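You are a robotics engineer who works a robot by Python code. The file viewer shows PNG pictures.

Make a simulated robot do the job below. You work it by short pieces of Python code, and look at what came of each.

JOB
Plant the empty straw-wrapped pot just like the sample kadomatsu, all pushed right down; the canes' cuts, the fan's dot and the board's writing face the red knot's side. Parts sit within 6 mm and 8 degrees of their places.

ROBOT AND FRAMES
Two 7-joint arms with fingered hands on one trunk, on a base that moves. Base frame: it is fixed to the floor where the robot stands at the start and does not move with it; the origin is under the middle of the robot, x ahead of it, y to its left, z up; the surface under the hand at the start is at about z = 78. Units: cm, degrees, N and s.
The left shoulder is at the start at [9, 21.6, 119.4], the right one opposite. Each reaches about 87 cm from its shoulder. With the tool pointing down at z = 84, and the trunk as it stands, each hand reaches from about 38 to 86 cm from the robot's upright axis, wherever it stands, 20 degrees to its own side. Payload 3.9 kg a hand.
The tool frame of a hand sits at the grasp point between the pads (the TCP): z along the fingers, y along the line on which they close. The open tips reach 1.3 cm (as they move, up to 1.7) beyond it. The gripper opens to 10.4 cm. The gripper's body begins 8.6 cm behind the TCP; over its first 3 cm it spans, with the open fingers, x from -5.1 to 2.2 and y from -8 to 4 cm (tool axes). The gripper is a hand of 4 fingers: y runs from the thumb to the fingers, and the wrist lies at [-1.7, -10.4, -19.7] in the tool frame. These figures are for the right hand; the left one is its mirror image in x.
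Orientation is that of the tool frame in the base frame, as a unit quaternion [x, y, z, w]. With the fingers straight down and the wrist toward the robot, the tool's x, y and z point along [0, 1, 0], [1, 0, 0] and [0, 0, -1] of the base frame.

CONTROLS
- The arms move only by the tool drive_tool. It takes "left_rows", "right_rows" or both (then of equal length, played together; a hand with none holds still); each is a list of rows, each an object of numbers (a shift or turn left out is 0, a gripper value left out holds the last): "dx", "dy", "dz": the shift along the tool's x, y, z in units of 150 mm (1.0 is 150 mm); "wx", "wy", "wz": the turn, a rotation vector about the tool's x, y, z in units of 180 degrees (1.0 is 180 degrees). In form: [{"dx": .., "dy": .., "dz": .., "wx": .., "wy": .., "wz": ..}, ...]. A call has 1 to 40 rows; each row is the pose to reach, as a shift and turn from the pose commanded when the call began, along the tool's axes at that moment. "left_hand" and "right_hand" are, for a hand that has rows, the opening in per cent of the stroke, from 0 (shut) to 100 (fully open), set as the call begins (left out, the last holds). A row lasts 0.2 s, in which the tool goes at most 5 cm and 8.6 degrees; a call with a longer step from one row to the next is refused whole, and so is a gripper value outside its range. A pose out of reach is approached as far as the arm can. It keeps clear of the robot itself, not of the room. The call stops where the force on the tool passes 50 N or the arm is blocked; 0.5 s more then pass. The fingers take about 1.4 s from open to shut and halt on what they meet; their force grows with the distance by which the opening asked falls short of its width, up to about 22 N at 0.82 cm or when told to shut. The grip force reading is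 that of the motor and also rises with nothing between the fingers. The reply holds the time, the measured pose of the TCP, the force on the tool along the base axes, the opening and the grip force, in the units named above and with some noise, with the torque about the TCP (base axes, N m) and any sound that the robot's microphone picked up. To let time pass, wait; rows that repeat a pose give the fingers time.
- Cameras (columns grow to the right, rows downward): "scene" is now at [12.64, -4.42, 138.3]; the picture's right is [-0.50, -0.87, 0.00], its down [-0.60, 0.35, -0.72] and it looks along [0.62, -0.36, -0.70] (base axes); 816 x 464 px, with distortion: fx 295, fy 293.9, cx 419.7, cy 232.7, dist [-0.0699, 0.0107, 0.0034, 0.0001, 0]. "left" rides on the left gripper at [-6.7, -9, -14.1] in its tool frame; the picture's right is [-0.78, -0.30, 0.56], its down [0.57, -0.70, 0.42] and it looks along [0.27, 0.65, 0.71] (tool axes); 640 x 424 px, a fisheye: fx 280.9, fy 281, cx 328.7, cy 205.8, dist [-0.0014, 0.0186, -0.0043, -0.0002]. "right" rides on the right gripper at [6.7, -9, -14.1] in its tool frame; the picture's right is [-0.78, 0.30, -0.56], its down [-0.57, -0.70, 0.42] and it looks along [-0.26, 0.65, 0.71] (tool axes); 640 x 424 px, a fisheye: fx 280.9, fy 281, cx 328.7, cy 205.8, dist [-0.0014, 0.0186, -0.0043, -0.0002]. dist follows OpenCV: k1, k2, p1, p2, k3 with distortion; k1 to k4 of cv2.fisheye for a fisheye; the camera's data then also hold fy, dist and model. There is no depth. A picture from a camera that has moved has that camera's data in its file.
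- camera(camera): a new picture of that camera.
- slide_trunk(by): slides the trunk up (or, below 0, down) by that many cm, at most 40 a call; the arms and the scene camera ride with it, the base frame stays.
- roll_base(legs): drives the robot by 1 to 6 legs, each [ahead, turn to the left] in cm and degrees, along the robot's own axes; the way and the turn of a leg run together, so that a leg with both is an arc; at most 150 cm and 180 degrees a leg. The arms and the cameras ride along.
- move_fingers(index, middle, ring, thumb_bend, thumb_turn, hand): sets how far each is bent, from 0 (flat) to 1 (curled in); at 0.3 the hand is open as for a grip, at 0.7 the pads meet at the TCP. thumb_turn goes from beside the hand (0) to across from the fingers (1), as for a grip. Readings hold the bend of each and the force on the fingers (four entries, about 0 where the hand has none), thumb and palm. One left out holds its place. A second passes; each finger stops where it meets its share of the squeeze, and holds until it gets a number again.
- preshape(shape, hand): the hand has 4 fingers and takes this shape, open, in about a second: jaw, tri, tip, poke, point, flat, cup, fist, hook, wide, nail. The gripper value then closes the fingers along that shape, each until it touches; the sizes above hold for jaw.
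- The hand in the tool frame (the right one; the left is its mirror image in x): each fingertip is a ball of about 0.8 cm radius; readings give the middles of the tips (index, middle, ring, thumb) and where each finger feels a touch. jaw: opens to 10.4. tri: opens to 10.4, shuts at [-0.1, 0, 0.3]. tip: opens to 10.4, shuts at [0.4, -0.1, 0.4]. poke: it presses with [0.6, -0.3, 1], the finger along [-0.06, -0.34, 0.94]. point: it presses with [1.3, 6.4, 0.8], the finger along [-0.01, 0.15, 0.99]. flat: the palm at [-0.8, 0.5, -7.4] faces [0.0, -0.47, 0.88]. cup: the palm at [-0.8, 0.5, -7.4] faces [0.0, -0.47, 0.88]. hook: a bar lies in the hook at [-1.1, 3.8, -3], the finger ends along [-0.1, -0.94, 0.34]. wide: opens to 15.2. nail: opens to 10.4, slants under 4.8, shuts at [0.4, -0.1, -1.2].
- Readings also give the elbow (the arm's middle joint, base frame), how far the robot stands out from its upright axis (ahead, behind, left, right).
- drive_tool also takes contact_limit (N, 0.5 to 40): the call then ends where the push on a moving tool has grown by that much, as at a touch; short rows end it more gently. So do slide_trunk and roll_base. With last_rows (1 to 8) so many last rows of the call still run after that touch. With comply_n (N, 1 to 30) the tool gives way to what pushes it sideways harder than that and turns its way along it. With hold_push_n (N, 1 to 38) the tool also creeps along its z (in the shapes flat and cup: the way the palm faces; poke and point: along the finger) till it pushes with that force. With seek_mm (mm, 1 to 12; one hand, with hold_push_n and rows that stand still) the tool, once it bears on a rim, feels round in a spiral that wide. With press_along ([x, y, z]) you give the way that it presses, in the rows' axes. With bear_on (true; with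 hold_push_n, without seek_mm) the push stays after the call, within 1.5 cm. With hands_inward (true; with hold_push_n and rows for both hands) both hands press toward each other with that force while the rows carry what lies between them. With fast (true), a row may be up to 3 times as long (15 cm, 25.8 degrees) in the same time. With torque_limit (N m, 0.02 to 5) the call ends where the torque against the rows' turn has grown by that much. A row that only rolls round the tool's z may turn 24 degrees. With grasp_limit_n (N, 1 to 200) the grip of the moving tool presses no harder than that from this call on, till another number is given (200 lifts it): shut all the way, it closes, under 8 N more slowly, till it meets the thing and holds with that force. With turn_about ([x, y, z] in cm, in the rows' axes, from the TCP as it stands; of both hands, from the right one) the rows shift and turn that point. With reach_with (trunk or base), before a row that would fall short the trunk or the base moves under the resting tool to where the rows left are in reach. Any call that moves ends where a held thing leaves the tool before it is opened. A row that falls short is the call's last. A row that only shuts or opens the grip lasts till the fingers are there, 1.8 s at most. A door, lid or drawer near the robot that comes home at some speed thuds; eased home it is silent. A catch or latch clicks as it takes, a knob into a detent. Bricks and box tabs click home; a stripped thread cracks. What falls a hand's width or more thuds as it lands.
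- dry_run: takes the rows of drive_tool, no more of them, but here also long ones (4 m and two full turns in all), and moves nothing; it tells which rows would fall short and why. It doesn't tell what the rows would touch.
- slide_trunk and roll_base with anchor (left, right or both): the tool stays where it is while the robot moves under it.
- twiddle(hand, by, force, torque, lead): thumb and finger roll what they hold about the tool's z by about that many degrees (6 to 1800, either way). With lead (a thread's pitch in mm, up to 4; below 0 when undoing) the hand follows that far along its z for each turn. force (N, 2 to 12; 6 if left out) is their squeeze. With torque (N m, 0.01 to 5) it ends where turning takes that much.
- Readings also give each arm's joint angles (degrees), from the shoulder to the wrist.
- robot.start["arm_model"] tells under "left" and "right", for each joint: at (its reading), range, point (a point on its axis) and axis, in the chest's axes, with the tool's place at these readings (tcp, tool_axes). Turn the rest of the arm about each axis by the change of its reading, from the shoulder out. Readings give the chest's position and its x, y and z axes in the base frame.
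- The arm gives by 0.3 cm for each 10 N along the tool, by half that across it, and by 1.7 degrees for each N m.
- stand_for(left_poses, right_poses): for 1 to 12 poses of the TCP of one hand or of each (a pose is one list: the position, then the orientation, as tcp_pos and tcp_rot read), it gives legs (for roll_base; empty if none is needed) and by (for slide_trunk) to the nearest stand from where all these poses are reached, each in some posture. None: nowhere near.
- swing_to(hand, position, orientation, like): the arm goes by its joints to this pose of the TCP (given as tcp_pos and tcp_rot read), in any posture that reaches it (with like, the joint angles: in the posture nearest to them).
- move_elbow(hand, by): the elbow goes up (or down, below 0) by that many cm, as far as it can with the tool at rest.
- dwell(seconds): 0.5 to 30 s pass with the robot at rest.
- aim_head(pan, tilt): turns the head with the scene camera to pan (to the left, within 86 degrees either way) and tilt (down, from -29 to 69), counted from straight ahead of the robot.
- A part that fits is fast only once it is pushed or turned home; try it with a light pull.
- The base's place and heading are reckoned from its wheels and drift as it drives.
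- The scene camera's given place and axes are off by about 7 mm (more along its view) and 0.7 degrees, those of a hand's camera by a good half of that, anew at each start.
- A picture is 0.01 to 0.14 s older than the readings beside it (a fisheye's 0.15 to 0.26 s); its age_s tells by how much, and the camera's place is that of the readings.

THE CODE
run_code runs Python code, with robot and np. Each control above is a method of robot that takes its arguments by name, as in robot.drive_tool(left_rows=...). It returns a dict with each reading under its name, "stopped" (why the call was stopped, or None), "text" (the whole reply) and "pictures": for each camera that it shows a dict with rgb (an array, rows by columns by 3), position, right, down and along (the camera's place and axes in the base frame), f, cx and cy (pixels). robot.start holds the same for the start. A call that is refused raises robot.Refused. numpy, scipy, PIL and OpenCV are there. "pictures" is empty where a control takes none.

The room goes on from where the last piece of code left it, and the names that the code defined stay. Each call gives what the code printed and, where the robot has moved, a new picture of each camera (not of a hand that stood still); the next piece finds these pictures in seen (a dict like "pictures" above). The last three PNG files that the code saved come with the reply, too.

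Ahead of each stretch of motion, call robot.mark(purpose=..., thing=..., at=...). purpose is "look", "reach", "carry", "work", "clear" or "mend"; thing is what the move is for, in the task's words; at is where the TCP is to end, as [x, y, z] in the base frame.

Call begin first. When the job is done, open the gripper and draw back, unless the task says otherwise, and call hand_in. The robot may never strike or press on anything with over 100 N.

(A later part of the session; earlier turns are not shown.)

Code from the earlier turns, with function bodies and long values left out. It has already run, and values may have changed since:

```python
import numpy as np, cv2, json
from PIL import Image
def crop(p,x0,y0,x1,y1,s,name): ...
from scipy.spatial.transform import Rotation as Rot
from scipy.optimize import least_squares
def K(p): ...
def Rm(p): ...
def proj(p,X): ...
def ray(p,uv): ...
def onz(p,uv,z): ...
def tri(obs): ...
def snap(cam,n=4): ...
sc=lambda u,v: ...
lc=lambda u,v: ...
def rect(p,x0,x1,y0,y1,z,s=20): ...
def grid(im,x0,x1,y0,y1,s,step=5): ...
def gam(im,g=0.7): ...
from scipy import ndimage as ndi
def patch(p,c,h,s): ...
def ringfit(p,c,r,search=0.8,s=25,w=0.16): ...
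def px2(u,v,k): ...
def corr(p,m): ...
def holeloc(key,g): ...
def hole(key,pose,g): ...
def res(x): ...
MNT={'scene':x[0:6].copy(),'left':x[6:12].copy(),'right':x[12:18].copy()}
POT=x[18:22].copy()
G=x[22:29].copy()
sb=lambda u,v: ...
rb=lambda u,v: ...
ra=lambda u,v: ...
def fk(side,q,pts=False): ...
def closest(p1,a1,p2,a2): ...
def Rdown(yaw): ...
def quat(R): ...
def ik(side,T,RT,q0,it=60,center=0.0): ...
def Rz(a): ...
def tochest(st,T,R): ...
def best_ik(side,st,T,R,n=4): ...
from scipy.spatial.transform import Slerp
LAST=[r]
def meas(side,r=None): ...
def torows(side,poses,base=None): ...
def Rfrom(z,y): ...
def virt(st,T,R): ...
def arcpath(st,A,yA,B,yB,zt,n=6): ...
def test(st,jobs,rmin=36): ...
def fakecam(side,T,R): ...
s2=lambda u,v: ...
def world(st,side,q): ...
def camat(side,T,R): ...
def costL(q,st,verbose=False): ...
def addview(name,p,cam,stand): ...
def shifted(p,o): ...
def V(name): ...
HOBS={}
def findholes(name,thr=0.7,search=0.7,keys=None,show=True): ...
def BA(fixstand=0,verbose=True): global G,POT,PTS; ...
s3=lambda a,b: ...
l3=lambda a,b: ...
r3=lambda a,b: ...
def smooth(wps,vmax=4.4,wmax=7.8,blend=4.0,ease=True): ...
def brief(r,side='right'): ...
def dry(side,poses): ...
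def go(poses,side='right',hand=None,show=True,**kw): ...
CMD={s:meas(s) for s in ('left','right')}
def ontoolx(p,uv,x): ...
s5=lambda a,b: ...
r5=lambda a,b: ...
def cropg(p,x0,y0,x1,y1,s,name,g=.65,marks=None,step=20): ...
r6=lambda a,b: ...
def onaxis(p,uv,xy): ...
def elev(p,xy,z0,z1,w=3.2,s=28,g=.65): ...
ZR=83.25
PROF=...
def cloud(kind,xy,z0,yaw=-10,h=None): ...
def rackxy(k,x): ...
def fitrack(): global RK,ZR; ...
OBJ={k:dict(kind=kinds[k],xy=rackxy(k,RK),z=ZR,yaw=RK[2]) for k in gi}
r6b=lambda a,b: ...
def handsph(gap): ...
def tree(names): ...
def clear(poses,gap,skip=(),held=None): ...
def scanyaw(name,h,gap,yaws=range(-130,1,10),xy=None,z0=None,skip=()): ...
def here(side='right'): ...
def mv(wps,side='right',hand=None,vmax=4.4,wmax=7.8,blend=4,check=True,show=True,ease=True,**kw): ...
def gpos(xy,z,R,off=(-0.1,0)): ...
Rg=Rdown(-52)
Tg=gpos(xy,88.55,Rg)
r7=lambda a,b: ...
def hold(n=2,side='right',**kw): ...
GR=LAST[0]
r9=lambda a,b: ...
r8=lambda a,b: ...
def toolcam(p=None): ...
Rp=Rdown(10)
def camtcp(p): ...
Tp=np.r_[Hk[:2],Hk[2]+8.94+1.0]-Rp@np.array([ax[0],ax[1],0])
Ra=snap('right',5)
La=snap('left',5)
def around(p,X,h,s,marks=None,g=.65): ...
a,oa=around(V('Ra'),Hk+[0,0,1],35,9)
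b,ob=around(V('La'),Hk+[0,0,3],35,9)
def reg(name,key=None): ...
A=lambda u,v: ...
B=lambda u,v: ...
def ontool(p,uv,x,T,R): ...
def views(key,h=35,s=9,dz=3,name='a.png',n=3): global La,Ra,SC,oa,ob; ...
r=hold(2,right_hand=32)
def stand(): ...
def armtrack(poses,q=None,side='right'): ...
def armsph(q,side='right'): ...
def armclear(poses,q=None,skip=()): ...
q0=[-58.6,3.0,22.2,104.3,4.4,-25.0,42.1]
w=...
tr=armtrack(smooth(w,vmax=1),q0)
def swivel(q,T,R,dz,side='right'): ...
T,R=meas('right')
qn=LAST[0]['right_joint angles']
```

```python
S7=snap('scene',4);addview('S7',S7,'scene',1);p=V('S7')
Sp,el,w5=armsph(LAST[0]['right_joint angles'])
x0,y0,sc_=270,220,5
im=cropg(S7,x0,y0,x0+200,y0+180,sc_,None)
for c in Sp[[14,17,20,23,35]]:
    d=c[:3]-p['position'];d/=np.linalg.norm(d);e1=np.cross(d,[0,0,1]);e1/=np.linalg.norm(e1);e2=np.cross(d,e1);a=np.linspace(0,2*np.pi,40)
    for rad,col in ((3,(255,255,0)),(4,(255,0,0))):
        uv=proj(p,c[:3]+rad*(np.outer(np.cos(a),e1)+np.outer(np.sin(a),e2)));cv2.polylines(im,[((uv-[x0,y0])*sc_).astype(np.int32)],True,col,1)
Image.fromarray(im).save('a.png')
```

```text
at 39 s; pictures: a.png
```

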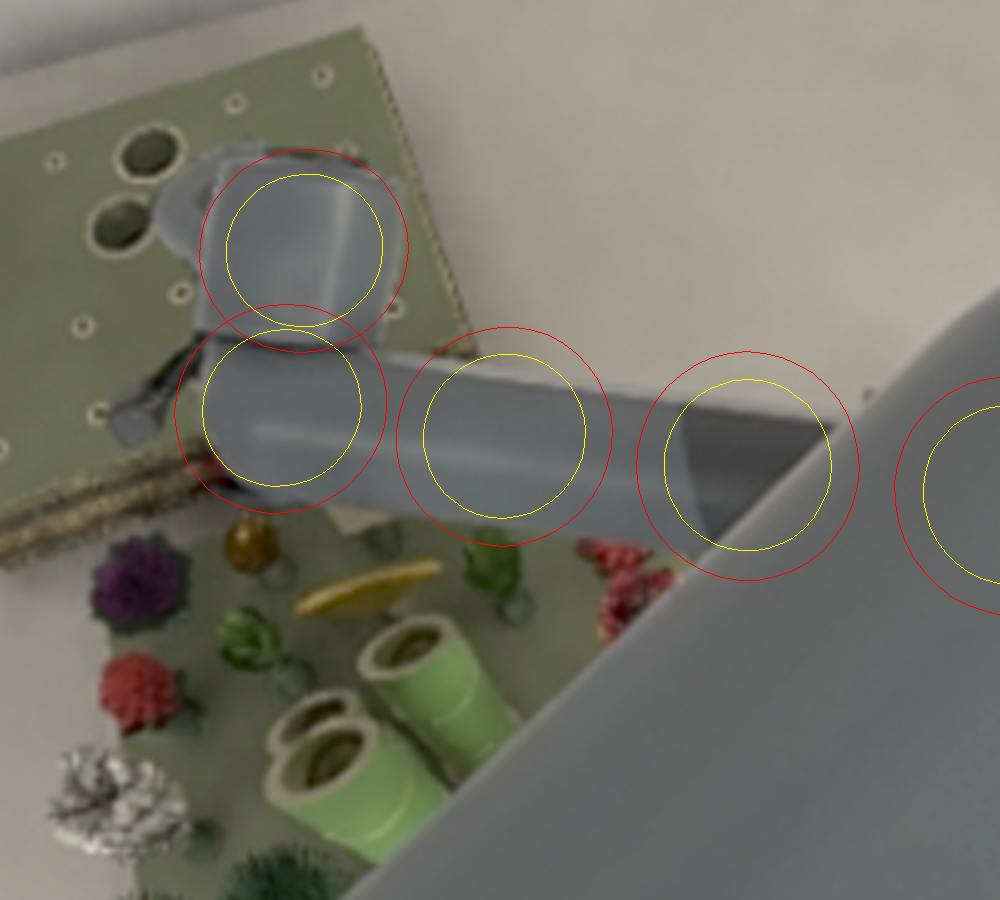

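```python
def armsph(q,side='right'):
    st=stand();t,r_,P,A=fk(side,q,True);Rb=Rz(st[2]);o=np.array([st[0],st[1],117.28+st[3]]);P=P@Rb.T+o;A=A@Rb.T
    w5=closest(P[4],A[4],P[5],A[5])[0];S=[]
    for a,b,ra_,rb_ in ((P[1],P[3],6.5,5.5),(P[3],w5,4.2,3.7),(w5,P[5],3.8,4.3)):
        for u in np.linspace(0,1,16): S.append(np.r_[a*(1-u)+b*u,ra_*(1-u)+rb_*u])
    return np.array(S),P[3],w5
def now():
    """best guess of the present pose: reading and camera pose averaged"""
    p=robot.camera(camera='right')['pictures']['right'];Tc,Rc_=camtcp(p);Tm,Rm_=meas('right')
    return (Tc+Tm)/2,Slerp([0,1],Rot.from_matrix([Rc_,Rm_]))(.5).as_matrix()
def plan(wps,gap,skip=(),held=None,vmax=4.2,wmax=7.8,blend=4,start=None,quiet=False):
    if start is None: CMD['right']=now()
    ps=smooth([CMD['right']]+[(np.array(a,float),b) for a,b in wps],vmax,wmax,blend)
    dense=[]
    for a,b in zip([CMD['right']]+ps[:-1],ps): dense+=[((a[0]*(1-u)+b[0]*u),b[1] if u>.5 else a[1]) for u in (.34,.67,1)]
    c=clear(dense,gap,skip,held);a=armclear(ps,skip=skip);d=dry('right',ps)
    if not quiet: print(len(ps),'rows;',d,'| hand',c,'| arm',a[0])
    return ps,('every row' in d),c[0],a[0][0]
def collarfit(p,xy,z=None,rad=0.9,span=95,mode='wood'):
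    z=ZR+0.12 if z is None else z;c=np.array(xy[:2],float)
    f=p['rgb'].astype(np.float32);sig=(f[...,0]-f[...,1])/(f[...,0]+f[...,1]+10)*3+f.sum(2)/765*1.0
    for it in range(4):
        d=p['position'][:2]-c;a0=np.arctan2(d[1],d[0]);an=a0+np.radians(np.arange(-span,span+1,6));rs=np.arange(rad-.45,rad+.46,.02)
        X=c+rs[None,:,None]*np.stack([np.cos(an),np.sin(an)],1)[:,None,:]
        uv=proj(p,np.c_[X.reshape(-1,2),np.full(X.size//2,z)]).astype(np.float32)
        v=cv2.remap(sig,uv[:,0].reshape(X.shape[:2]),uv[:,1].reshape(X.shape[:2]),cv2.INTER_CUBIC)
        g=ndi.gaussian_filter1d(v,3,axis=1,order=1,mode='nearest');k=g.argmax(1);E=X[np.arange(len(an)),k];w=g.max(1);w=np.clip(w/np.median(w),0,1)**2
        s=least_squares(lambda q:w*(np.linalg.norm(E-q,axis=1)-rad)/0.03,c,loss='cauchy');c=s.x
    return c,float(np.median(np.abs(s.fun))*0.03)
print('test',collarfit(V('R7'),[41.4,-54.3]),collarfit(V('R7'),[47.7,-55.7]),PTS['berry1'])
def to_rack(name,h,yaw,opening,up=3.2,via=None,rise=8,run=True,zt=None,tilt=0):
    global Tg,Rg,CUR
    o=OBJ[name];Rg=Rdown(yaw)@Rot.from_euler('y',tilt,degrees=True).as_matrix();Tg=gpos(o['xy'],ZR+h,Rg);T,R=now();CUR=name
    wps=[(T+[0,0,rise],R)]+via+[(Tg+[0,0,up+(6 if zt is None else zt-Tg[2]-up)],Rg),(Tg+[0,0,up],Rg)]
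    ps,ok,c,a=plan(wps,opening*0.104,skip=(name,))
    if run and ok and c>0.2 and a>1:
        robot.mark(purpose='reach',thing=LABEL[name]+' in the rack',at=[float(v) for v in Tg])
        go(ps,hand=opening);sight(name)
    return ps
def sight(name,show=True):
    global Rs,AX
    Rs=snap('right',4);p=corr(Rs,MNT['right']);o=OBJ[name]
    c,e=collarfit(p,o['xy']);Tc,Rc_=camtcp(Rs);AX=c
    print('collar',c,'vs model',c-o['xy'],'fit',round(e,3),'cam tcp',Tc)
    if show:
        a=np.linspace(0,2*np.pi,12,endpoint=False)
        m=proj(p,np.r_[np.c_[c[0]+.9*np.cos(a),c[1]+.9*np.sin(a),np.full(12,ZR+.12)],[[c[0],c[1],ZR+z] for z in (3,5,7,9,11,13,15) if ZR+z<Tc[2]]])
        cropg(Rs,240,180,390,320,5,'a.png',marks=m)
LABEL=dict(gold1='gold cone',gold2='second gold cone',purple='purple cabbage',white='white cabbage',fan='fan',board='board',berry1='red berries',berry2='second red berries',sasa1='bamboo-grass sprig',sasa2='second bamboo-grass sprig',pine1='pine',pine2='pine',pine3='pine',pine4='pine',plumR='red plum branch',plumW='white plum branch',caneM='middle cane',caneT='tall cane',caneS='short cane')
ps=to_rack('gold2',5.3,-50,32,via=[([66,-34,105],Rdown(-12)),([46,-52,104],Rdown(-38))])
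```

```text
test (array([ 41.38, -54.11]), 0.009640748896346807) (array([ 47.62, -55.47]), 0.008797418022630342) [ 47.71 -55.66  83.35]
25 rows; every row is in reach | hand (0.22, 'gold1', 0, [0.0, -2.5, 0.2]) | arm (3.2, 'scL', 0, [58.0, -6.0, 112.0])
t=43.9 stop=None pos=[39.03, -66.06, 91.69] F=[-0.2, 0.1, -0.3] M=[-0.02, 0.0, -0.04] gap=3.35 ff=[0.1, 0.0, 0.0, 0.1, 0.1, 0.1]
collar [ 38.73 -65.75] vs model [-0.12  0.26] fit 0.01 cam tcp [ 38.99 -66.05  91.59]
at 44 s; pictures: scene, right, a.png
```

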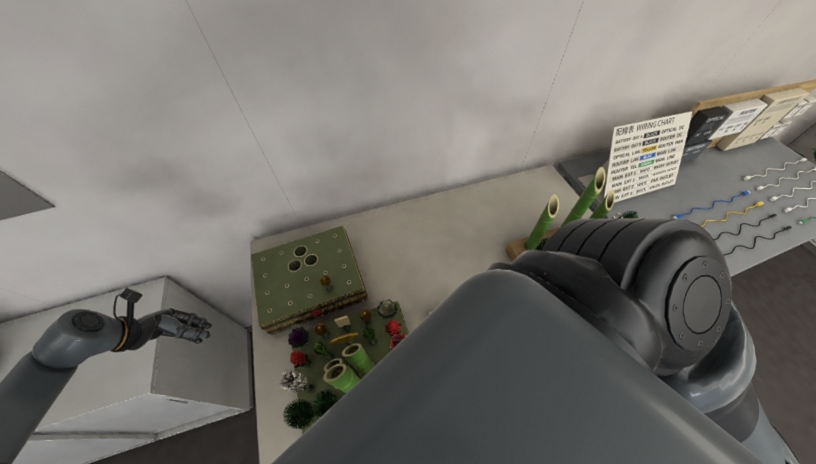

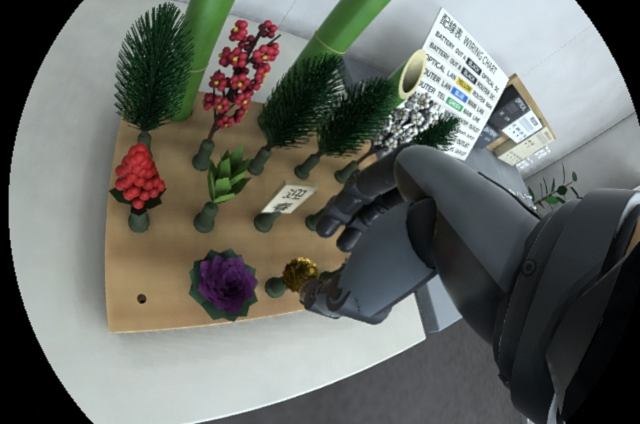

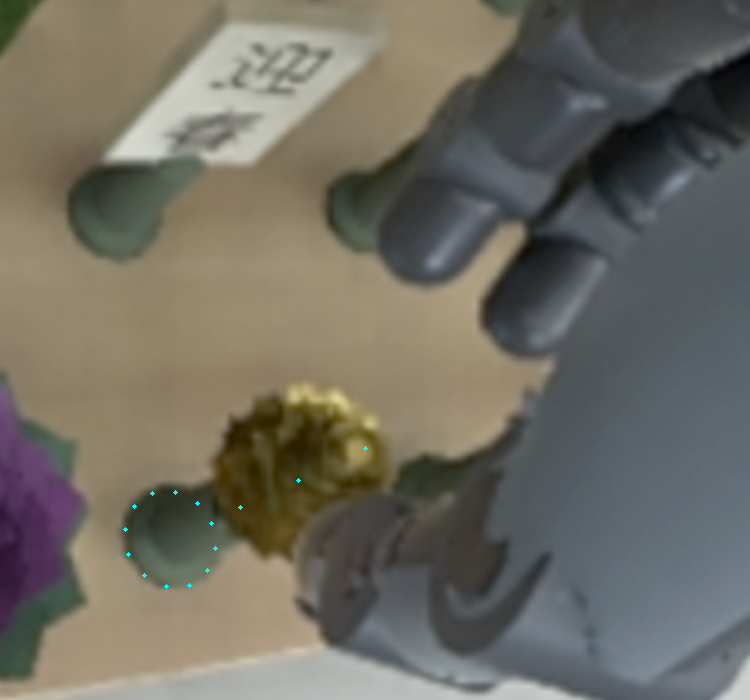

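```python
for rad in (.95,1.0,1.05): print(rad,collarfit(V('R7'),[41.4,-54.3],rad=rad,span=115),collarfit(corr(Rs,MNT['right']),AX,rad=rad,span=115))
collarfit.__defaults__=(None,1.0,110,'wood')
RsG2=Rs;addview('RsG2',Rs,'right',1)
sight('gold2',False)
def grasp(h,force=12,off=(-0.15,0),vmax=1.0,n=3,limit=4,ax=None):
    global GR,AXT,HG
    Tc,Rc_=camtcp(Rs);CMD['right']=(Tc,now()[1]);T=gpos(AX if ax is None else ax,ZR+h,Rg,off);HG=h
    r=go(smooth([CMD['right'],(T,Rg)],vmax=vmax),contact_limit=limit)
    if r['stopped']: return False
    r=hold(n,right_hand=0,grasp_limit_n=force);GR=r
    print(brief(r),'mean',r.get('right_mean force'));print('tips',r['right_fingertips'],'touch',r.get('right_touch'))
    return True
ok=grasp(5.3)
held=np.array([[-.2,0,z,rr] for z,rr in [(0,1.3),(2,.7),(3.5,.7),(5,1),(6.5,.3),(8.5,.3)]])
T,R=now();X=hole((0,1),POT,G)
for yaw in (30,45,60):
    Tp=X+[0,0,5.3+3.2+1.2];Rp=Rdown(yaw)
    print(yaw,end=' ');plan([(T+[0,0,10],R),([46,-53,105],Rdown(-38)),([68,-32,107],Rdown(-5)),(Tp+[0,-3,7],Rp),(Tp,Rp),(Tp-[0,0,4.5],Rp)],2,skip=('gold2',),held=held)
```

```text
0.95 (array([ 41.38, -54.17]), 0.011175662736877867) (array([ 38.74, -65.81]), 0.014772276074676571)
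1.0 (array([ 41.38, -54.23]), 0.035205634726504606) (array([ 38.69, -65.87]), 0.02892967923876022)
1.05 (array([ 41.37, -54.29]), 0.04977091080273843) (array([ 38.65, -65.92]), 0.04880665955184753)
collar [ 38.69 -65.88] vs model [-0.16  0.13] fit 0.029 cam tcp [ 38.99 -66.05  91.59]
t=45.8 stop=None pos=[38.68, -65.61, 88.64] F=[-0.3, -0.3, -0.2] M=[-0.02, 0.03, 0.03] gap=3.35 ff=[0.1, 0.0, 0.0, 0.0, 0.0, 0.1]
t=47.3 stop=None pos=[38.56, -65.7, 88.62] F=[-0.1, -1.1, -0.1] M=[-0.06, 0.0, -0.01] gap=1.9 ff=[4.7, 6.5, 0.1, 0.0, 10.1, 0.0] mean [0.16, -0.38, 0.09]
tips [[0.79, 1.77, 0.35], [-1.09, 1.55, 0.41], [-2.97, -0.68, -5.99], [-0.03, -1.79, 0.12]] touch [[0.52, 1.27, 0.38], [-0.74, 1.26, 0.8], None, [0.01, -1.2, 0.36]]
30 29 rows; every row is in reach | hand (1.59, 'silver', 0, [-3.3, 2.9, -3.3]) | arm (1.7, 'scL', 28, [56.0, -4.0, 112.0])
45 29 rows; every row is in reach | hand (1.59, 'silver', 0, [-3.3, 2.9, -3.3]) | arm (4.2, 'scL', 28, [58.0, -6.0, 113.0])
60 29 rows; every row is in reach | hand (1.59, 'silver', 0, [-3.3, 2.9, -3.3]) | arm (7.1, 'scL', 28, [61.0, -7.0, 114.0])
at 47 s; pictures: scene, right
```

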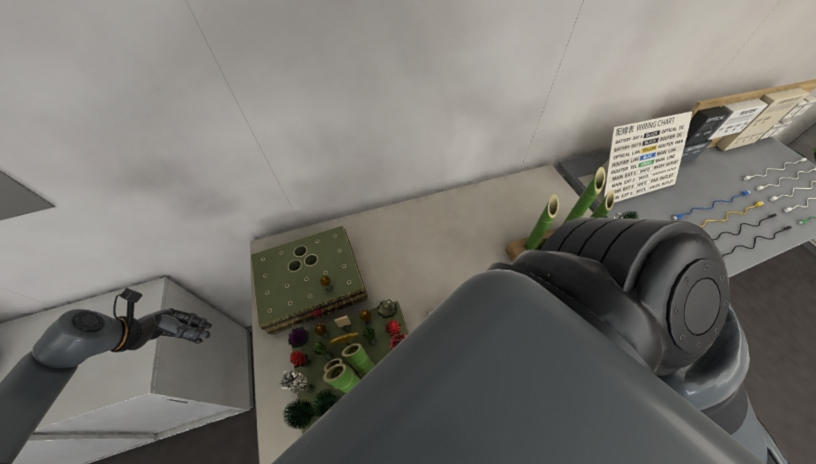

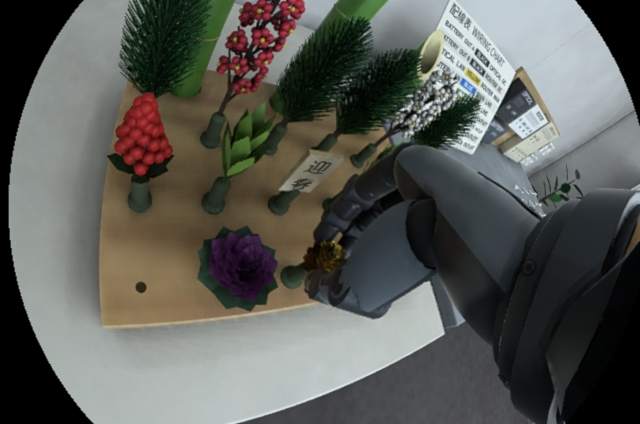

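```python
collarfit.__defaults__=(None,0.93,100,'wood')
PEG=3.2
def heldsph(kind,h):
    pr=np.array(PROF[kind] if kind in PROF else {'fan':[(0,.9),(3,.6),(7,.3),(9.5,3.3)],'board':[(0,.9),(3,1.5),(9,1.5)]}[kind]);S=[[-.2,0,h+z,.3] for z in (1,2,3,PEG)]
    for z in np.arange(0,h+.1,.7): S.append([-.2,0,h-z,np.interp(z,pr[:,0],pr[:,1])])
    return np.array(S)
def carry(name,key,yaw,via,lift=10,over=7,gap=None,run=True,axt=(-.2,0),hov=1.2,Rplace=None,pre=(0,-3),held=None,peg=None):
    global Tp,Rp,KEY
    peg=PEG if peg is None else peg
    KEY=key;X=hole(key,POT,G);Rp=Rdown(yaw) if Rplace is None else Rplace;Tp=gpos(X[:2],X[2]+HG+peg+hov,Rp,axt);T,R=now()
    held=heldsph(OBJ[name]['kind'],HG) if held is None else held;gap=LAST[0]['right_finger_gap']+.3 if gap is None else gap
    first=[(T+[0,0,z],R) for z in (0.4,1.2,2.4,3.9)];CMD['right']=first[-1]
    ps=smooth([first[-1],(T+[0,0,lift],R)]+[(np.array(a,float),b) for a,b in via]+[(Tp+[pre[0],pre[1],over],Rp),(Tp,Rp)],4.0,7.6,4)
    CMD['right']=(T,R);ps=first+ps
    dense=[]
    for a,b in zip([CMD['right']]+ps[:-1],ps): dense+=[((a[0]*(1-u)+b[0]*u),b[1] if u>.5 else a[1]) for u in (.34,.67,1)]
    down=[(Tp-[0,0,z],Rp) for z in np.linspace(0,peg+hov,5)]
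    c=clear(dense[12:],gap,(name,),held);c2=clear(down,gap+1,(name,));a=armclear(ps+down,skip=(name,))[0];d=dry('right',ps+down[-1:]) if len(ps)<40 else 'too long'
    print(len(ps),'rows;',d,'| way',c,'| seat',c2,'| arm',a)
    if run and 'every row' in d and c[0]>0.3 and a[0]>1.5:
        robot.mark(purpose='carry',thing=LABEL[name]+' to its hole in the empty pot',at=[float(v) for v in Tp-[0,0,peg+hov]])
        r=go(ps);print('tips',r['right_fingertips'],'elbow',r['right_elbow']);measure();return True
    return False
def tanmap(p):
    f=p['rgb'].astype(np.float32);s=f.sum(2)+15
    return (f[...,0]-f[...,1])/s
def pegline(p,xy,zlo,zhi,w=1.3,s=25):
    """lateral place of the peg on the vertical plane through xy, row by row"""
    d=np.array(xy[:2])-p['position'][:2];d/=np.linalg.norm(d);e=np.array([d[1],-d[0]])
    a=np.arange(-w,w,1/s);z=np.arange(zlo,zhi,1/s);Z,A=np.meshgrid(z,a,indexing='ij')
    uv=proj(p,np.c_[xy[0]+A.ravel()*e[0],xy[1]+A.ravel()*e[1],Z.ravel()]).astype(np.float32)
    im=cv2.remap(tanmap(p),uv[:,0].reshape(Z.shape),uv[:,1].reshape(Z.shape),cv2.INTER_LINEAR)
    return im,a,z,e
def measure(h=38,s=8):
    global PA,PB,oa,ob,SC,Ra,La
    Ra=snap('right',5);La=snap('left',5);addview('Ra',Ra,'right',1);addview('La',La,'left',1);findholes('Ra',show=False);findholes('La',show=False)
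    PA,PB=reg('Ra',KEY),reg('La',KEY);X=hole(KEY,POT,G)
    axis=[X+[0,0,z] for z in (0,1,2,3,4,5)]
    a,oa=around(PA,X+[0,0,2],h,s,proj(PA,axis));b,ob=around(PB,X+[0,0,3],h,s,proj(PB,axis));SC=(h,s)
    Image.fromarray(np.hstack([a,b])).save('a.png');print('holes seen',len(HOBS['Ra']),len(HOBS['La']))
def A(u,v): return np.array(oa)+np.array([u,v])/SC[1]
def B(u,v): return np.array(ob)+np.array([u-2*SC[0]*SC[1],v])/SC[1]
def rel(a,b,name=''):
    X,e=tri([(PA,A(*a)),(PB,B(*b))]);d=X-hole(KEY,POT,G);print(name,d,e);return d
carry('gold2',(0,1),55,[([46,-53,105],Rdown(-38)),([68,-32,107],Rdown(-5))])
```

```text
32 rows; every row is in reach | way (1.66, 'gold1', 68, [-0.2, 0.0, 8.5]) | seat (6.96, 'gold1', 4, [0.0, -2.7, -3.0]) | arm (6.0, 'scL', 36, [60.0, -7.0, 114.0])
t=54.2 stop=None pos=[79.55, 10.92, 97.03] F=[0.4, 0.3, 0.1] M=[0.0, 0.0, 0.0] gap=1.77 ff=[3.5, 4.7, 0.0, 0.0, 6.8, 0.0]
tips [[0.79, 1.77, 0.35], [-1.1, 1.5, 0.43], [-2.89, -0.37, -6.51], [0.03, -1.82, 0.24]] elbow [49.27, -22.44, 116.98]
holes seen 9 14
at 54 s; pictures: scene, right, a.png
```

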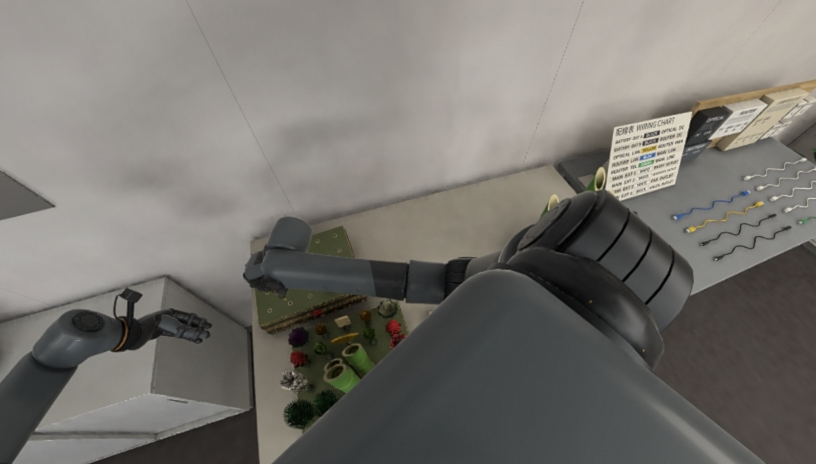

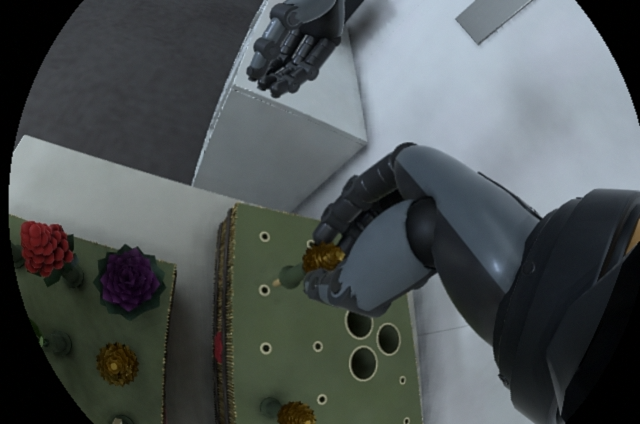

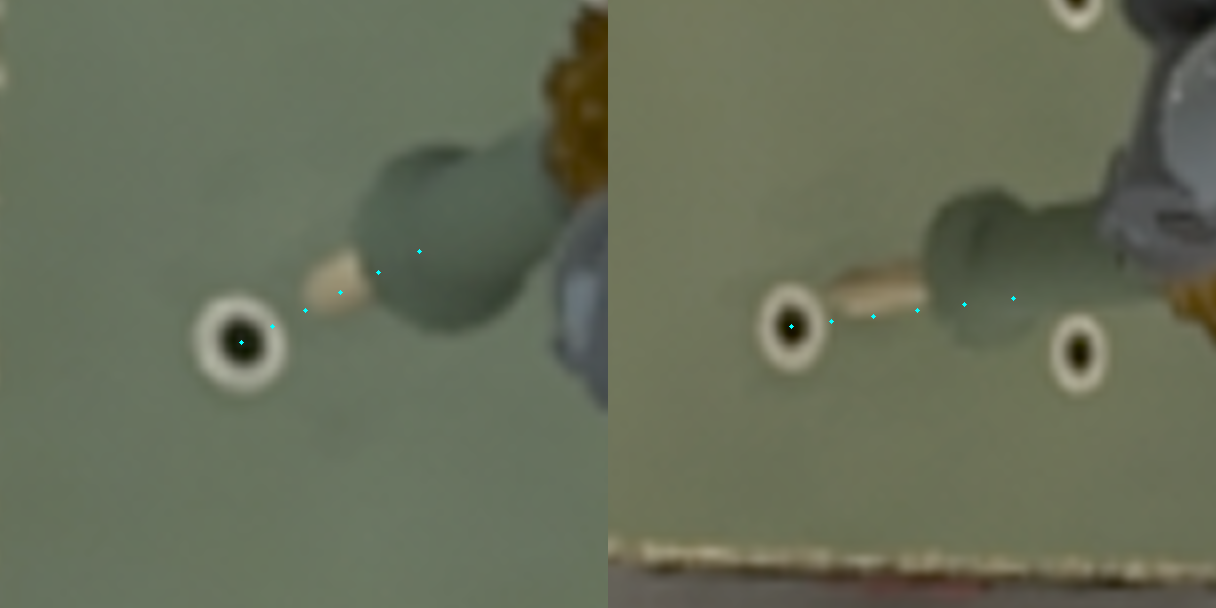

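```python
dt=rel((308,303),(828,297),'tip');dc=rel((446,240),(985,268),'collar')
def insert(dt,dc,limit=5,extra=0.7,tilt=None,collar_off=0.15):
    """dt, dc: tip and collar relative to the hole"""
    T,R=CMD['right'];X=hole(KEY,POT,G)
    robot.mark(purpose='work',thing='push the '+LABEL[CUR]+' right down into its hole',at=[float(v) for v in T-[dt[0],dt[1],dc[2]]])
    R2=R
    if tilt is not None:   # rotation vector that stands the part upright, about its tip
        Q=Rot.from_rotvec(tilt).as_matrix();tip=X+dt;T1=tip+Q@(T-tip);R2=Q@R
    else: T1=T
    T1=T1-[dt[0],dt[1],0];depth=dc[2]-collar_off
    ps=[]
    nturn=max(2,int(np.ceil(np.linalg.norm(T1-T)/0.45)));sl=Slerp([0,1],Rot.from_matrix([R,R2]));d0=max(0,dt[2]-0.7)
    for i in range(1,nturn+1): ps.append((T+(T1-T)*i/nturn-[0,0,d0*i/nturn],sl(i/nturn).as_matrix()))
    zs=list(np.arange(d0+.25,d0+1.5,.25))+list(np.arange(d0+1.6,depth-.3,.45))+list(np.arange(depth-.2,depth+extra+.01,.22))
    ps+=[(T1-[0,0,z],R2) for z in zs];z0=camtcp(Ra)[0][2]+T1[2]-T[2]
    r=go(ps,contact_limit=limit,show=False)
    p=robot.camera(camera='right')['pictures']['right'];went=z0-camtcp(p)[0][2]
    print('stopped' if r['stopped'] else 'ran out',brief(r).split('pos=')[1],'| went',round(went,2),'of',round(depth,2))
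    return abs(went-depth)<0.3 and r['stopped'] is not None
def release(opening,n=2):
    robot.mark(purpose='clear',thing='planted '+LABEL[CUR],at=[float(v) for v in CMD['right'][0]+[0,0,8]])
    r=hold(n,right_hand=opening);print('open',r['right_finger_gap'],r['right_wrist_force'])
    OBJ[CUR].update(xy=hole(KEY,POT,G)[:2],z=POT[2],yaw=POT[3])
def seated(name='a.png'):
    global Ra,La
    Ra=snap('right',3);La=snap('left',3);addview('Ra',Ra,'right',1);addview('La',La,'left',1);findholes('Ra',show=False);findholes('La',show=False)
    X=hole(KEY,POT,G);a=np.linspace(0,2*np.pi,10,endpoint=False);rad=1.72 if isinstance(KEY,str) else .93;ring=X+np.c_[rad*np.cos(a),rad*np.sin(a),np.zeros(10)]
    pa=reg('Ra',KEY) if HOBS['Ra'] else V('Ra');pb=reg('La',KEY) if HOBS['La'] else V('La')
    Image.fromarray(np.hstack([around(p,X+[0,0,2],32,6,proj(p,ring))[0] for p in (pa,pb)])).save(name)
ok=insert(dt,dc)
if ok: release(32)
seated()
scanyaw('purple',4.7,5.6,yaws=range(-140,1,10))
```

```text
tip [0.35 0.21 1.29] [0.03, 0.03]
collar [0.43 0.17 4.74] [0.04, 0.04]
stopped [79.19, 10.76, 92.26] F=[0.8, -0.2, 1.3] M=[-0.02, -0.04, -0.02] gap=1.82 ff=[5.4, 6.3, 0.1, 0.1, 10.2, 0.1] | went 4.61 of 4.59
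open 3.3 [-0.7, 0.3, 0.4]
-140 (2.26, 'plumR', 0, [7.0, -9.7, -15.0])
-130 (2.73, 'pine1', 0, [7.0, -9.7, -15.0])
-120 (3.23, 'berry1', 0, [0.0, -3.5, -0.7])
-110 (3.72, 'berry1', 0, [0.0, -3.5, -0.7])
-100 (3.9, 'board', 0, [1.2, 4.0, -4.4])
-90 (3.24, 'board', 1, [1.2, 4.4, -3.1])
-80 (2.64, 'board', 0, [1.2, 4.4, -3.1])
-70 (2.07, 'sasa1', 0, [1.2, 3.9, -4.8])
-60 (1.41, 'sasa1', 0, [1.2, 4.0, -4.4])
-50 (0.73, 'sasa1', 0, [1.2, 4.4, -3.1])
-40 (0.12, 'sasa1', 1, [1.2, 4.4, -3.1])
-30 (-0.21, 'sasa1', 1, [1.2, 4.4, -3.1])
-20 (-0.14, 'sasa1', 0, [1.2, 4.4, -3.1])
-10 (-0.91, 'sasa1', 0, [-1.1, 5.7, -3.1])
0 (-0.91, 'sasa1', 1, [-1.1, 5.2, -4.0])
at 60 s; pictures: scene, right, a.png
```

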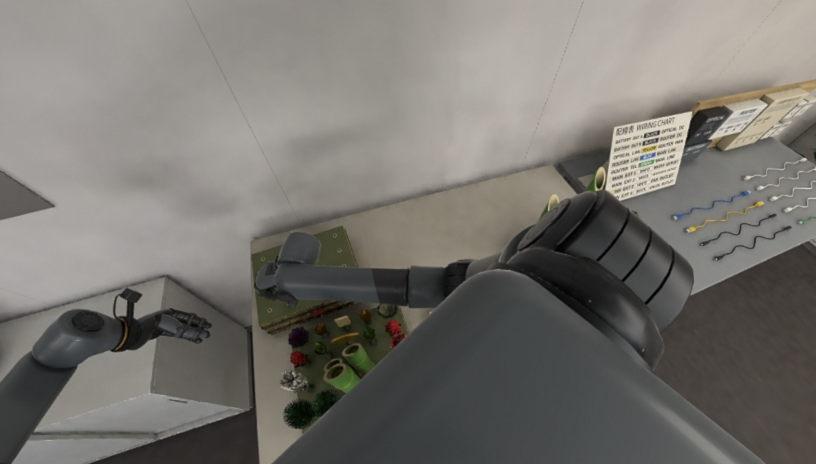

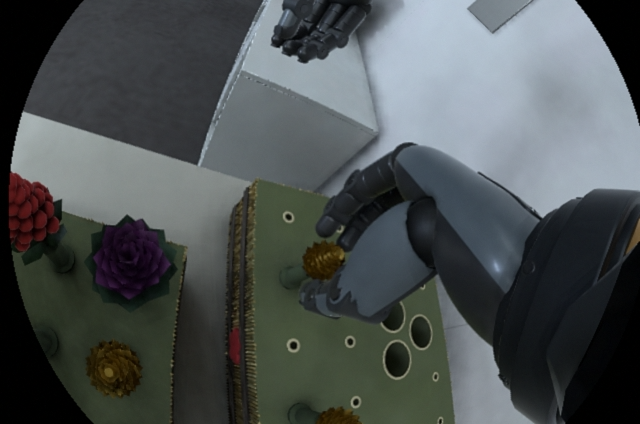

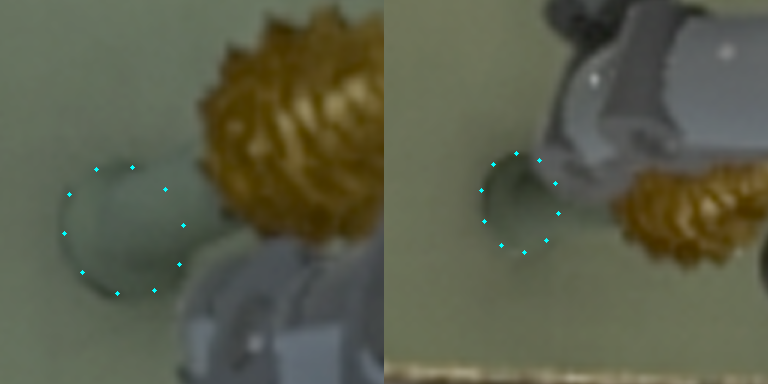

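```python
ps=to_rack('purple',4.8,-70,56,via=[([68,-32,106],Rdown(-5)),([47,-52,104],Rdown(-45))],rise=9,run=False)
def to_rack(name,h,yaw,opening,up=3.2,via=None,rise=8,run=True,zt=None,tilt=0,skip=()):
    """rise with the present opening, then open or narrow on the way"""
    global Tg,Rg,CUR
    o=OBJ[name];Rg=Rdown(yaw)@Rot.from_euler('y',tilt,degrees=True).as_matrix();Tg=gpos(o['xy'],ZR+h,Rg);T,R=now();prev=CUR
    wps=[(T+[0,0,rise],R)]+via+[(Tg+[0,0,up+(6 if zt is None else zt-Tg[2]-up)],Rg),(Tg+[0,0,up],Rg)]
    CMD['right']=(T,R);first=[(T+[0,0,z],R) for z in (0.6,1.8)]
    ps=first+smooth([first[-1]]+[(np.array(a,float),b) for a,b in wps],4.2,7.8,4)
    dense=[]
    for a,b in zip([CMD['right']]+ps[:-1],ps): dense+=[((a[0]*(1-u)+b[0]*u),b[1] if u>.5 else a[1]) for u in (.34,.67,1)]
    g=opening*.104;c=clear(dense[:15],max(g,LAST[0]['right_finger_gap']),(prev,)+skip);c2=clear(dense[15:],g,(name,)+skip);a=armclear(ps)[0];d=dry('right',ps+[(Tg,Rg)])
    print(len(ps),'rows;',d,'| leave',c,'| way',c2,'| arm',a)
    if run and 'every row' in d and min(c[0],c2[0])>0.1 and a[0]>1:
        robot.mark(purpose='reach',thing=LABEL[name]+' in the rack',at=[float(v) for v in Tg]);CUR=name
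        go(ps,hand=opening);sight(name)
    return ps
CUR='gold2'
ps=to_rack('purple',4.8,-70,56,via=[([68,-32,106],Rdown(-5)),([47,-52,104],Rdown(-45))],rise=9)
```

```text
27 rows; every row is in reach | hand (1.57, 'gold2', 0, [1.0, 3.7, 0.4]) | arm (7.3, 'scL', 0, [61.0, -6.0, 115.0])
28 rows; every row is in reach | leave (5.75, 'gold1', 0, [0.0, -3.7, 0.2]) | way (2.3, 'sasa1', 68, [1.1, 4.2, -1.8]) | arm (6.9, 'scL', 0, [61.0, -6.0, 114.0])
t=65.8 stop=None pos=[40.07, -60.01, 91.54] F=[-1.0, -0.5, -0.3] M=[0.03, -0.01, 0.0] gap=5.7 ff=[0.1, 0.0, 0.0, 0.0, 0.1, 0.0]
collar [ 40.23 -59.8 ] vs model [0.12 0.35] fit 0.01 cam tcp [ 40.2  -60.01  91.42]
at 66 s; pictures: scene, right, a.png
```

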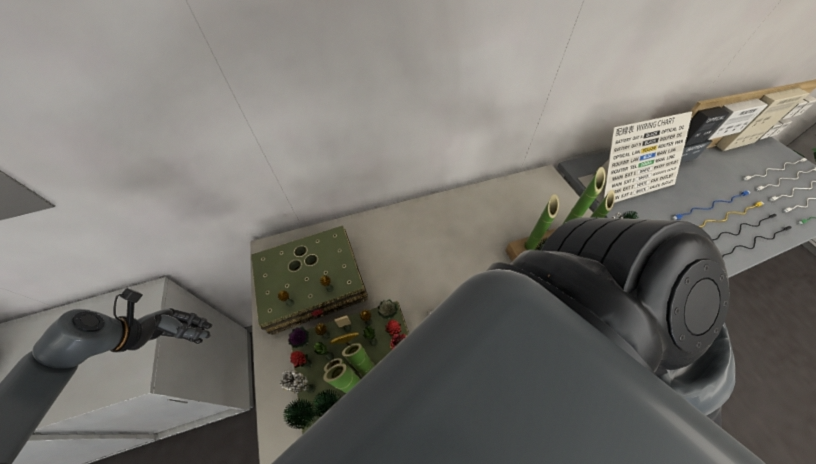

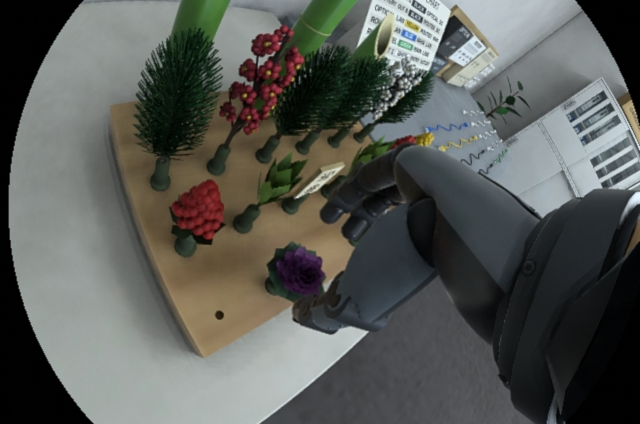

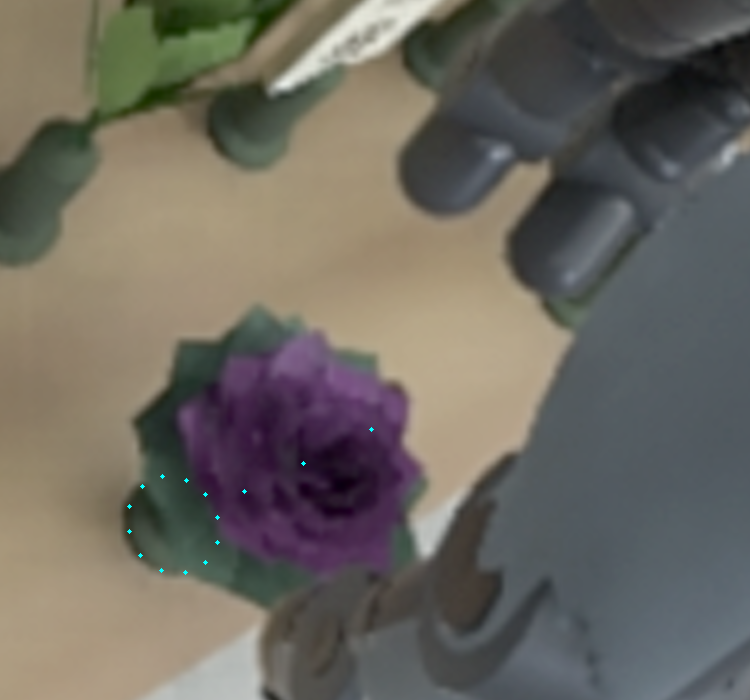

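```python
RsP=Rs;addview('RsP',Rs,'right',1)
ok=grasp(4.8,ax=[40.13,-60.06])
```

```text
t=67.7 stop=None pos=[40.08, -60.07, 88.26] F=[-0.2, -0.1, 0.8] M=[0.01, 0.01, 0.0] gap=5.7 ff=[0.1, 0.1, 0.0, 0.1, 0.0, 0.0]
t=69.2 stop=None pos=[40.29, -60.1, 88.37] F=[0.0, -0.3, 0.1] M=[0.0, 0.02, -0.01] gap=4.02 ff=[5.1, 5.5, 0.1, 0.0, 10.3, 0.1] mean [0.06, 0.11, 0.12]
tips [[0.87, 2.79, 0.43], [-1.08, 2.78, 0.4], [-3.0, -0.72, -6.01], [-0.05, -2.98, 0.29]] touch [[0.67, 2.27, 0.52], [-1.0, 2.36, 0.51], None, [-0.15, -2.38, 0.48]]
at 69 s; pictures: scene, right
```

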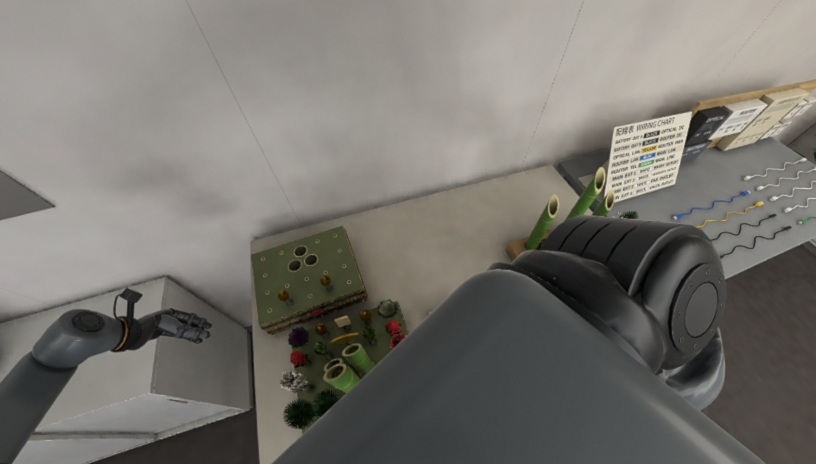

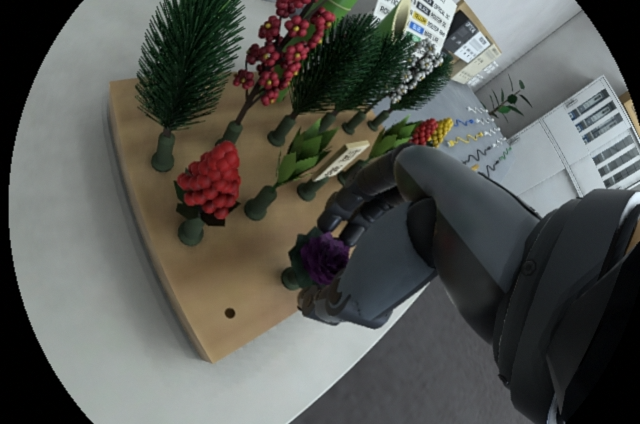

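```python
HG=5.0
carry('purple',(0,-2),5,[([48,-50,104],Rdown(-48)),([68,-30,104],Rdown(-15))],lift=9,over=5,hov=1.6,pre=(-1,-4))
```

```text
26 rows; every row is in reach | way (2.13, 'berry1', 13, [-0.2, 0.0, 8.2]) | seat (2.77, 'gold1', 4, [1.0, 3.5, 0.4]) | arm (3.6, 'scL', 30, [58.0, -8.0, 110.0])
t=74.9 stop=None pos=[76.49, -5.36, 96.9] F=[0.1, -0.3, -0.2] M=[-0.04, 0.04, 0.01] gap=4.01 ff=[4.5, 5.6, 0.1, 0.0, 9.6, 0.1]
tips [[0.87, 2.79, 0.43], [-1.08, 2.78, 0.4], [-2.99, -0.53, -6.32], [-0.05, -2.98, 0.29]] elbow [36.29, -25.63, 114.75]
holes seen 14 15
at 75 s; pictures: scene, right, a.png
```

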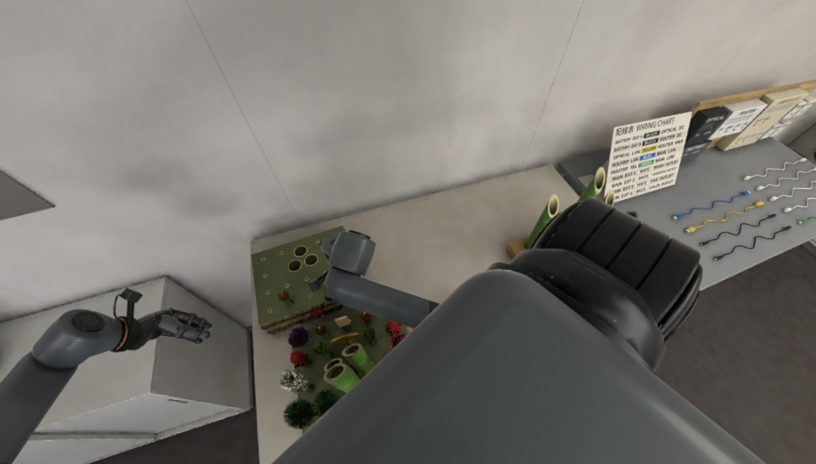

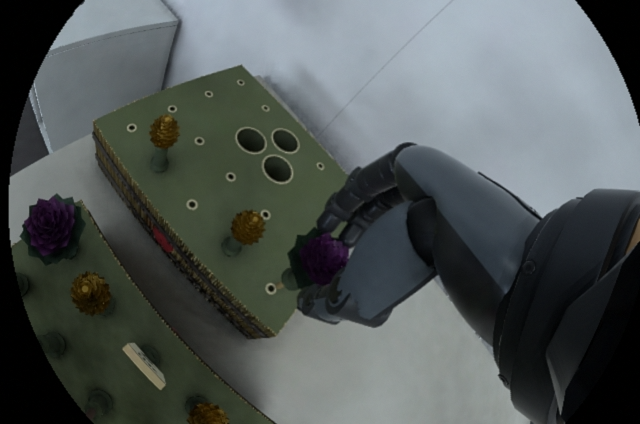

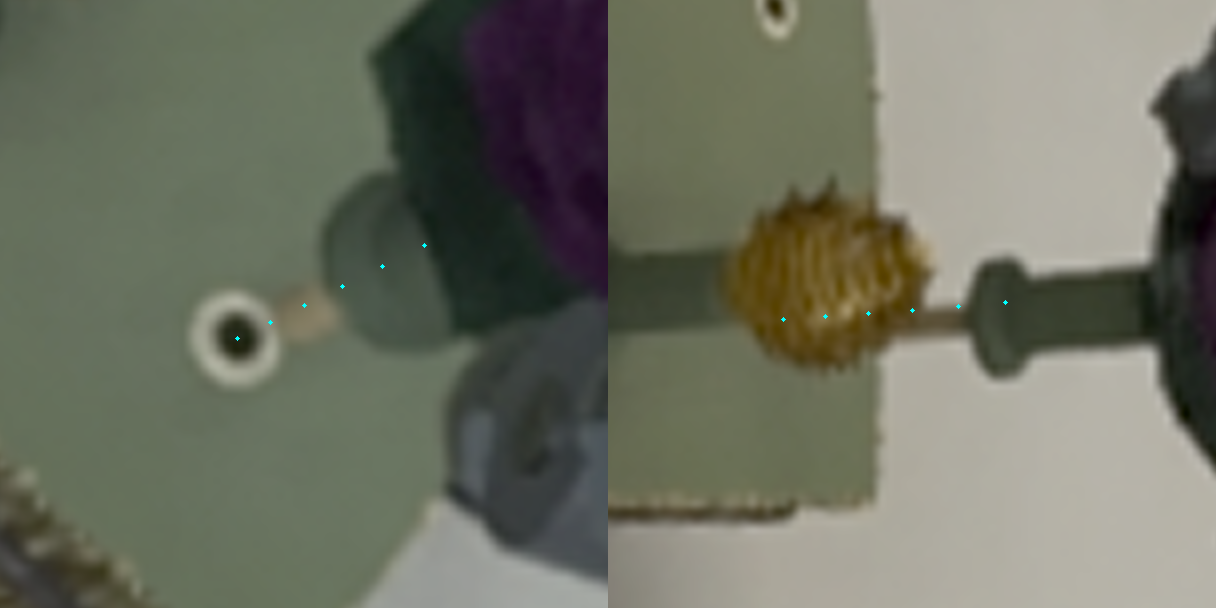

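```python
dc=rel((411,261),(1004,319),'collar')
def tipfrom(a,dc,length=3.4):
    X=hole(KEY,POT,G);d=onz(PA,[A(*a)],X[2]+dc[2]-length)[0]-X;print('tip by right view',d);return d
dt=tipfrom((273,326),dc);dt=(dt+rel((273,326),(856,330),'tip'))/2
ok=insert(dt,dc)
if ok: release(56)
seated()
for nm,h,gp in (('sasa1',8.3,3.4),('berry1',7.2,4.4)):
    print(nm);scanyaw(nm,h,gp,yaws=range(-150,1,10))
```

```text
collar [-0.25  0.05  4.99] [0.01, 0.01]
tip by right view [-0.28  0.09  1.59]
tip [-0.3   0.11  1.75] [0.04, 0.04]
stopped [76.8, -5.39, 92.04] F=[1.0, -0.2, 0.9] M=[-0.02, 0.06, 0.02] gap=3.95 ff=[4.6, 5.9, 0.0, 0.1, 10.4, 0.0] | went 4.78 of 4.84
open 5.98 [0.1, -0.1, 0.0]
sasa1
-150 (1.14, 'plumR', 2, [0.0, -2.9, -5.1])
-140 (0.87, 'board', 0, [1.0, 3.2, -1.2])
-130 (0.49, 'board', 0, [1.0, 3.2, -1.2])
-120 (0.4, 'board', 0, [1.0, 3.2, -1.2])
-110 (0.45, 'board', 0, [1.0, 3.2, -1.2])
-100 (0.28, 'board', 0, [-1.1, 3.9, -1.4])
-90 (-0.06, 'board', 0, [-1.1, 3.6, -1.0])
-80 (-0.07, 'board', 0, [-1.1, 3.6, -1.0])
-70 (0.28, 'board', 0, [-1.1, 3.6, -1.0])
-60 (0.52, 'plumR', 0, [1.3, 3.1, -6.9])
-50 (-0.0, 'plumR', 4, [1.1, 4.1, -3.1])
-40 (-0.52, 'plumR', 3, [1.1, 4.1, -3.1])
-30 (-0.79, 'plumR', 3, [1.1, 4.1, -3.1])
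-20 (-0.7, 'plumR', 3, [1.1, 4.1, -3.1])
-10 (-0.92, 'plumR', 1, [-1.1, 4.6, -4.4])
0 (-0.94, 'plumR', 1, [-1.1, 4.2, -5.3])
berry1
-150 (1.12, 'pine1', 0, [0.0, -3.1, -4.3])
-140 (0.57, 'sasa1', 0, [1.1, 4.1, -2.7])
-130 (0.04, 'sasa1', 0, [1.2, 4.3, -3.1])
-120 (-0.26, 'sasa1', 0, [1.1, 4.1, -2.7])
-110 (-0.18, 'sasa1', 0, [1.1, 4.1, -2.7])
-100 (-0.75, 'sasa1', 0, [-1.1, 5.2, -2.7])
-90 (-0.89, 'sasa1', 0, [-1.1, 5.2, -3.5])
-80 (-0.76, 'sasa1', 0, [-1.1, 5.2, -2.7])
-70 (-0.01, 'sasa1', 0, [-1.1, 4.9, -2.3])
-60 (-0.15, 'sasa1', 0, [-3.3, 2.9, -3.3])
-50 (-0.21, 'pine1', 0, [1.2, 4.3, -3.1])
-40 (-0.73, 'pine1', 0, [1.2, 4.3, -3.1])
-30 (-0.91, 'pine1', 0, [1.2, 4.1, -3.6])
-20 (-0.87, 'pine1', 0, [-1.1, 5.4, -3.1])
-10 (-0.86, 'pine1', 0, [-1.1, 4.8, -4.4])
0 (-0.89, 'pine1', 0, [-1.1, 4.5, -4.8])
at 80 s; pictures: scene, right, a.png
```

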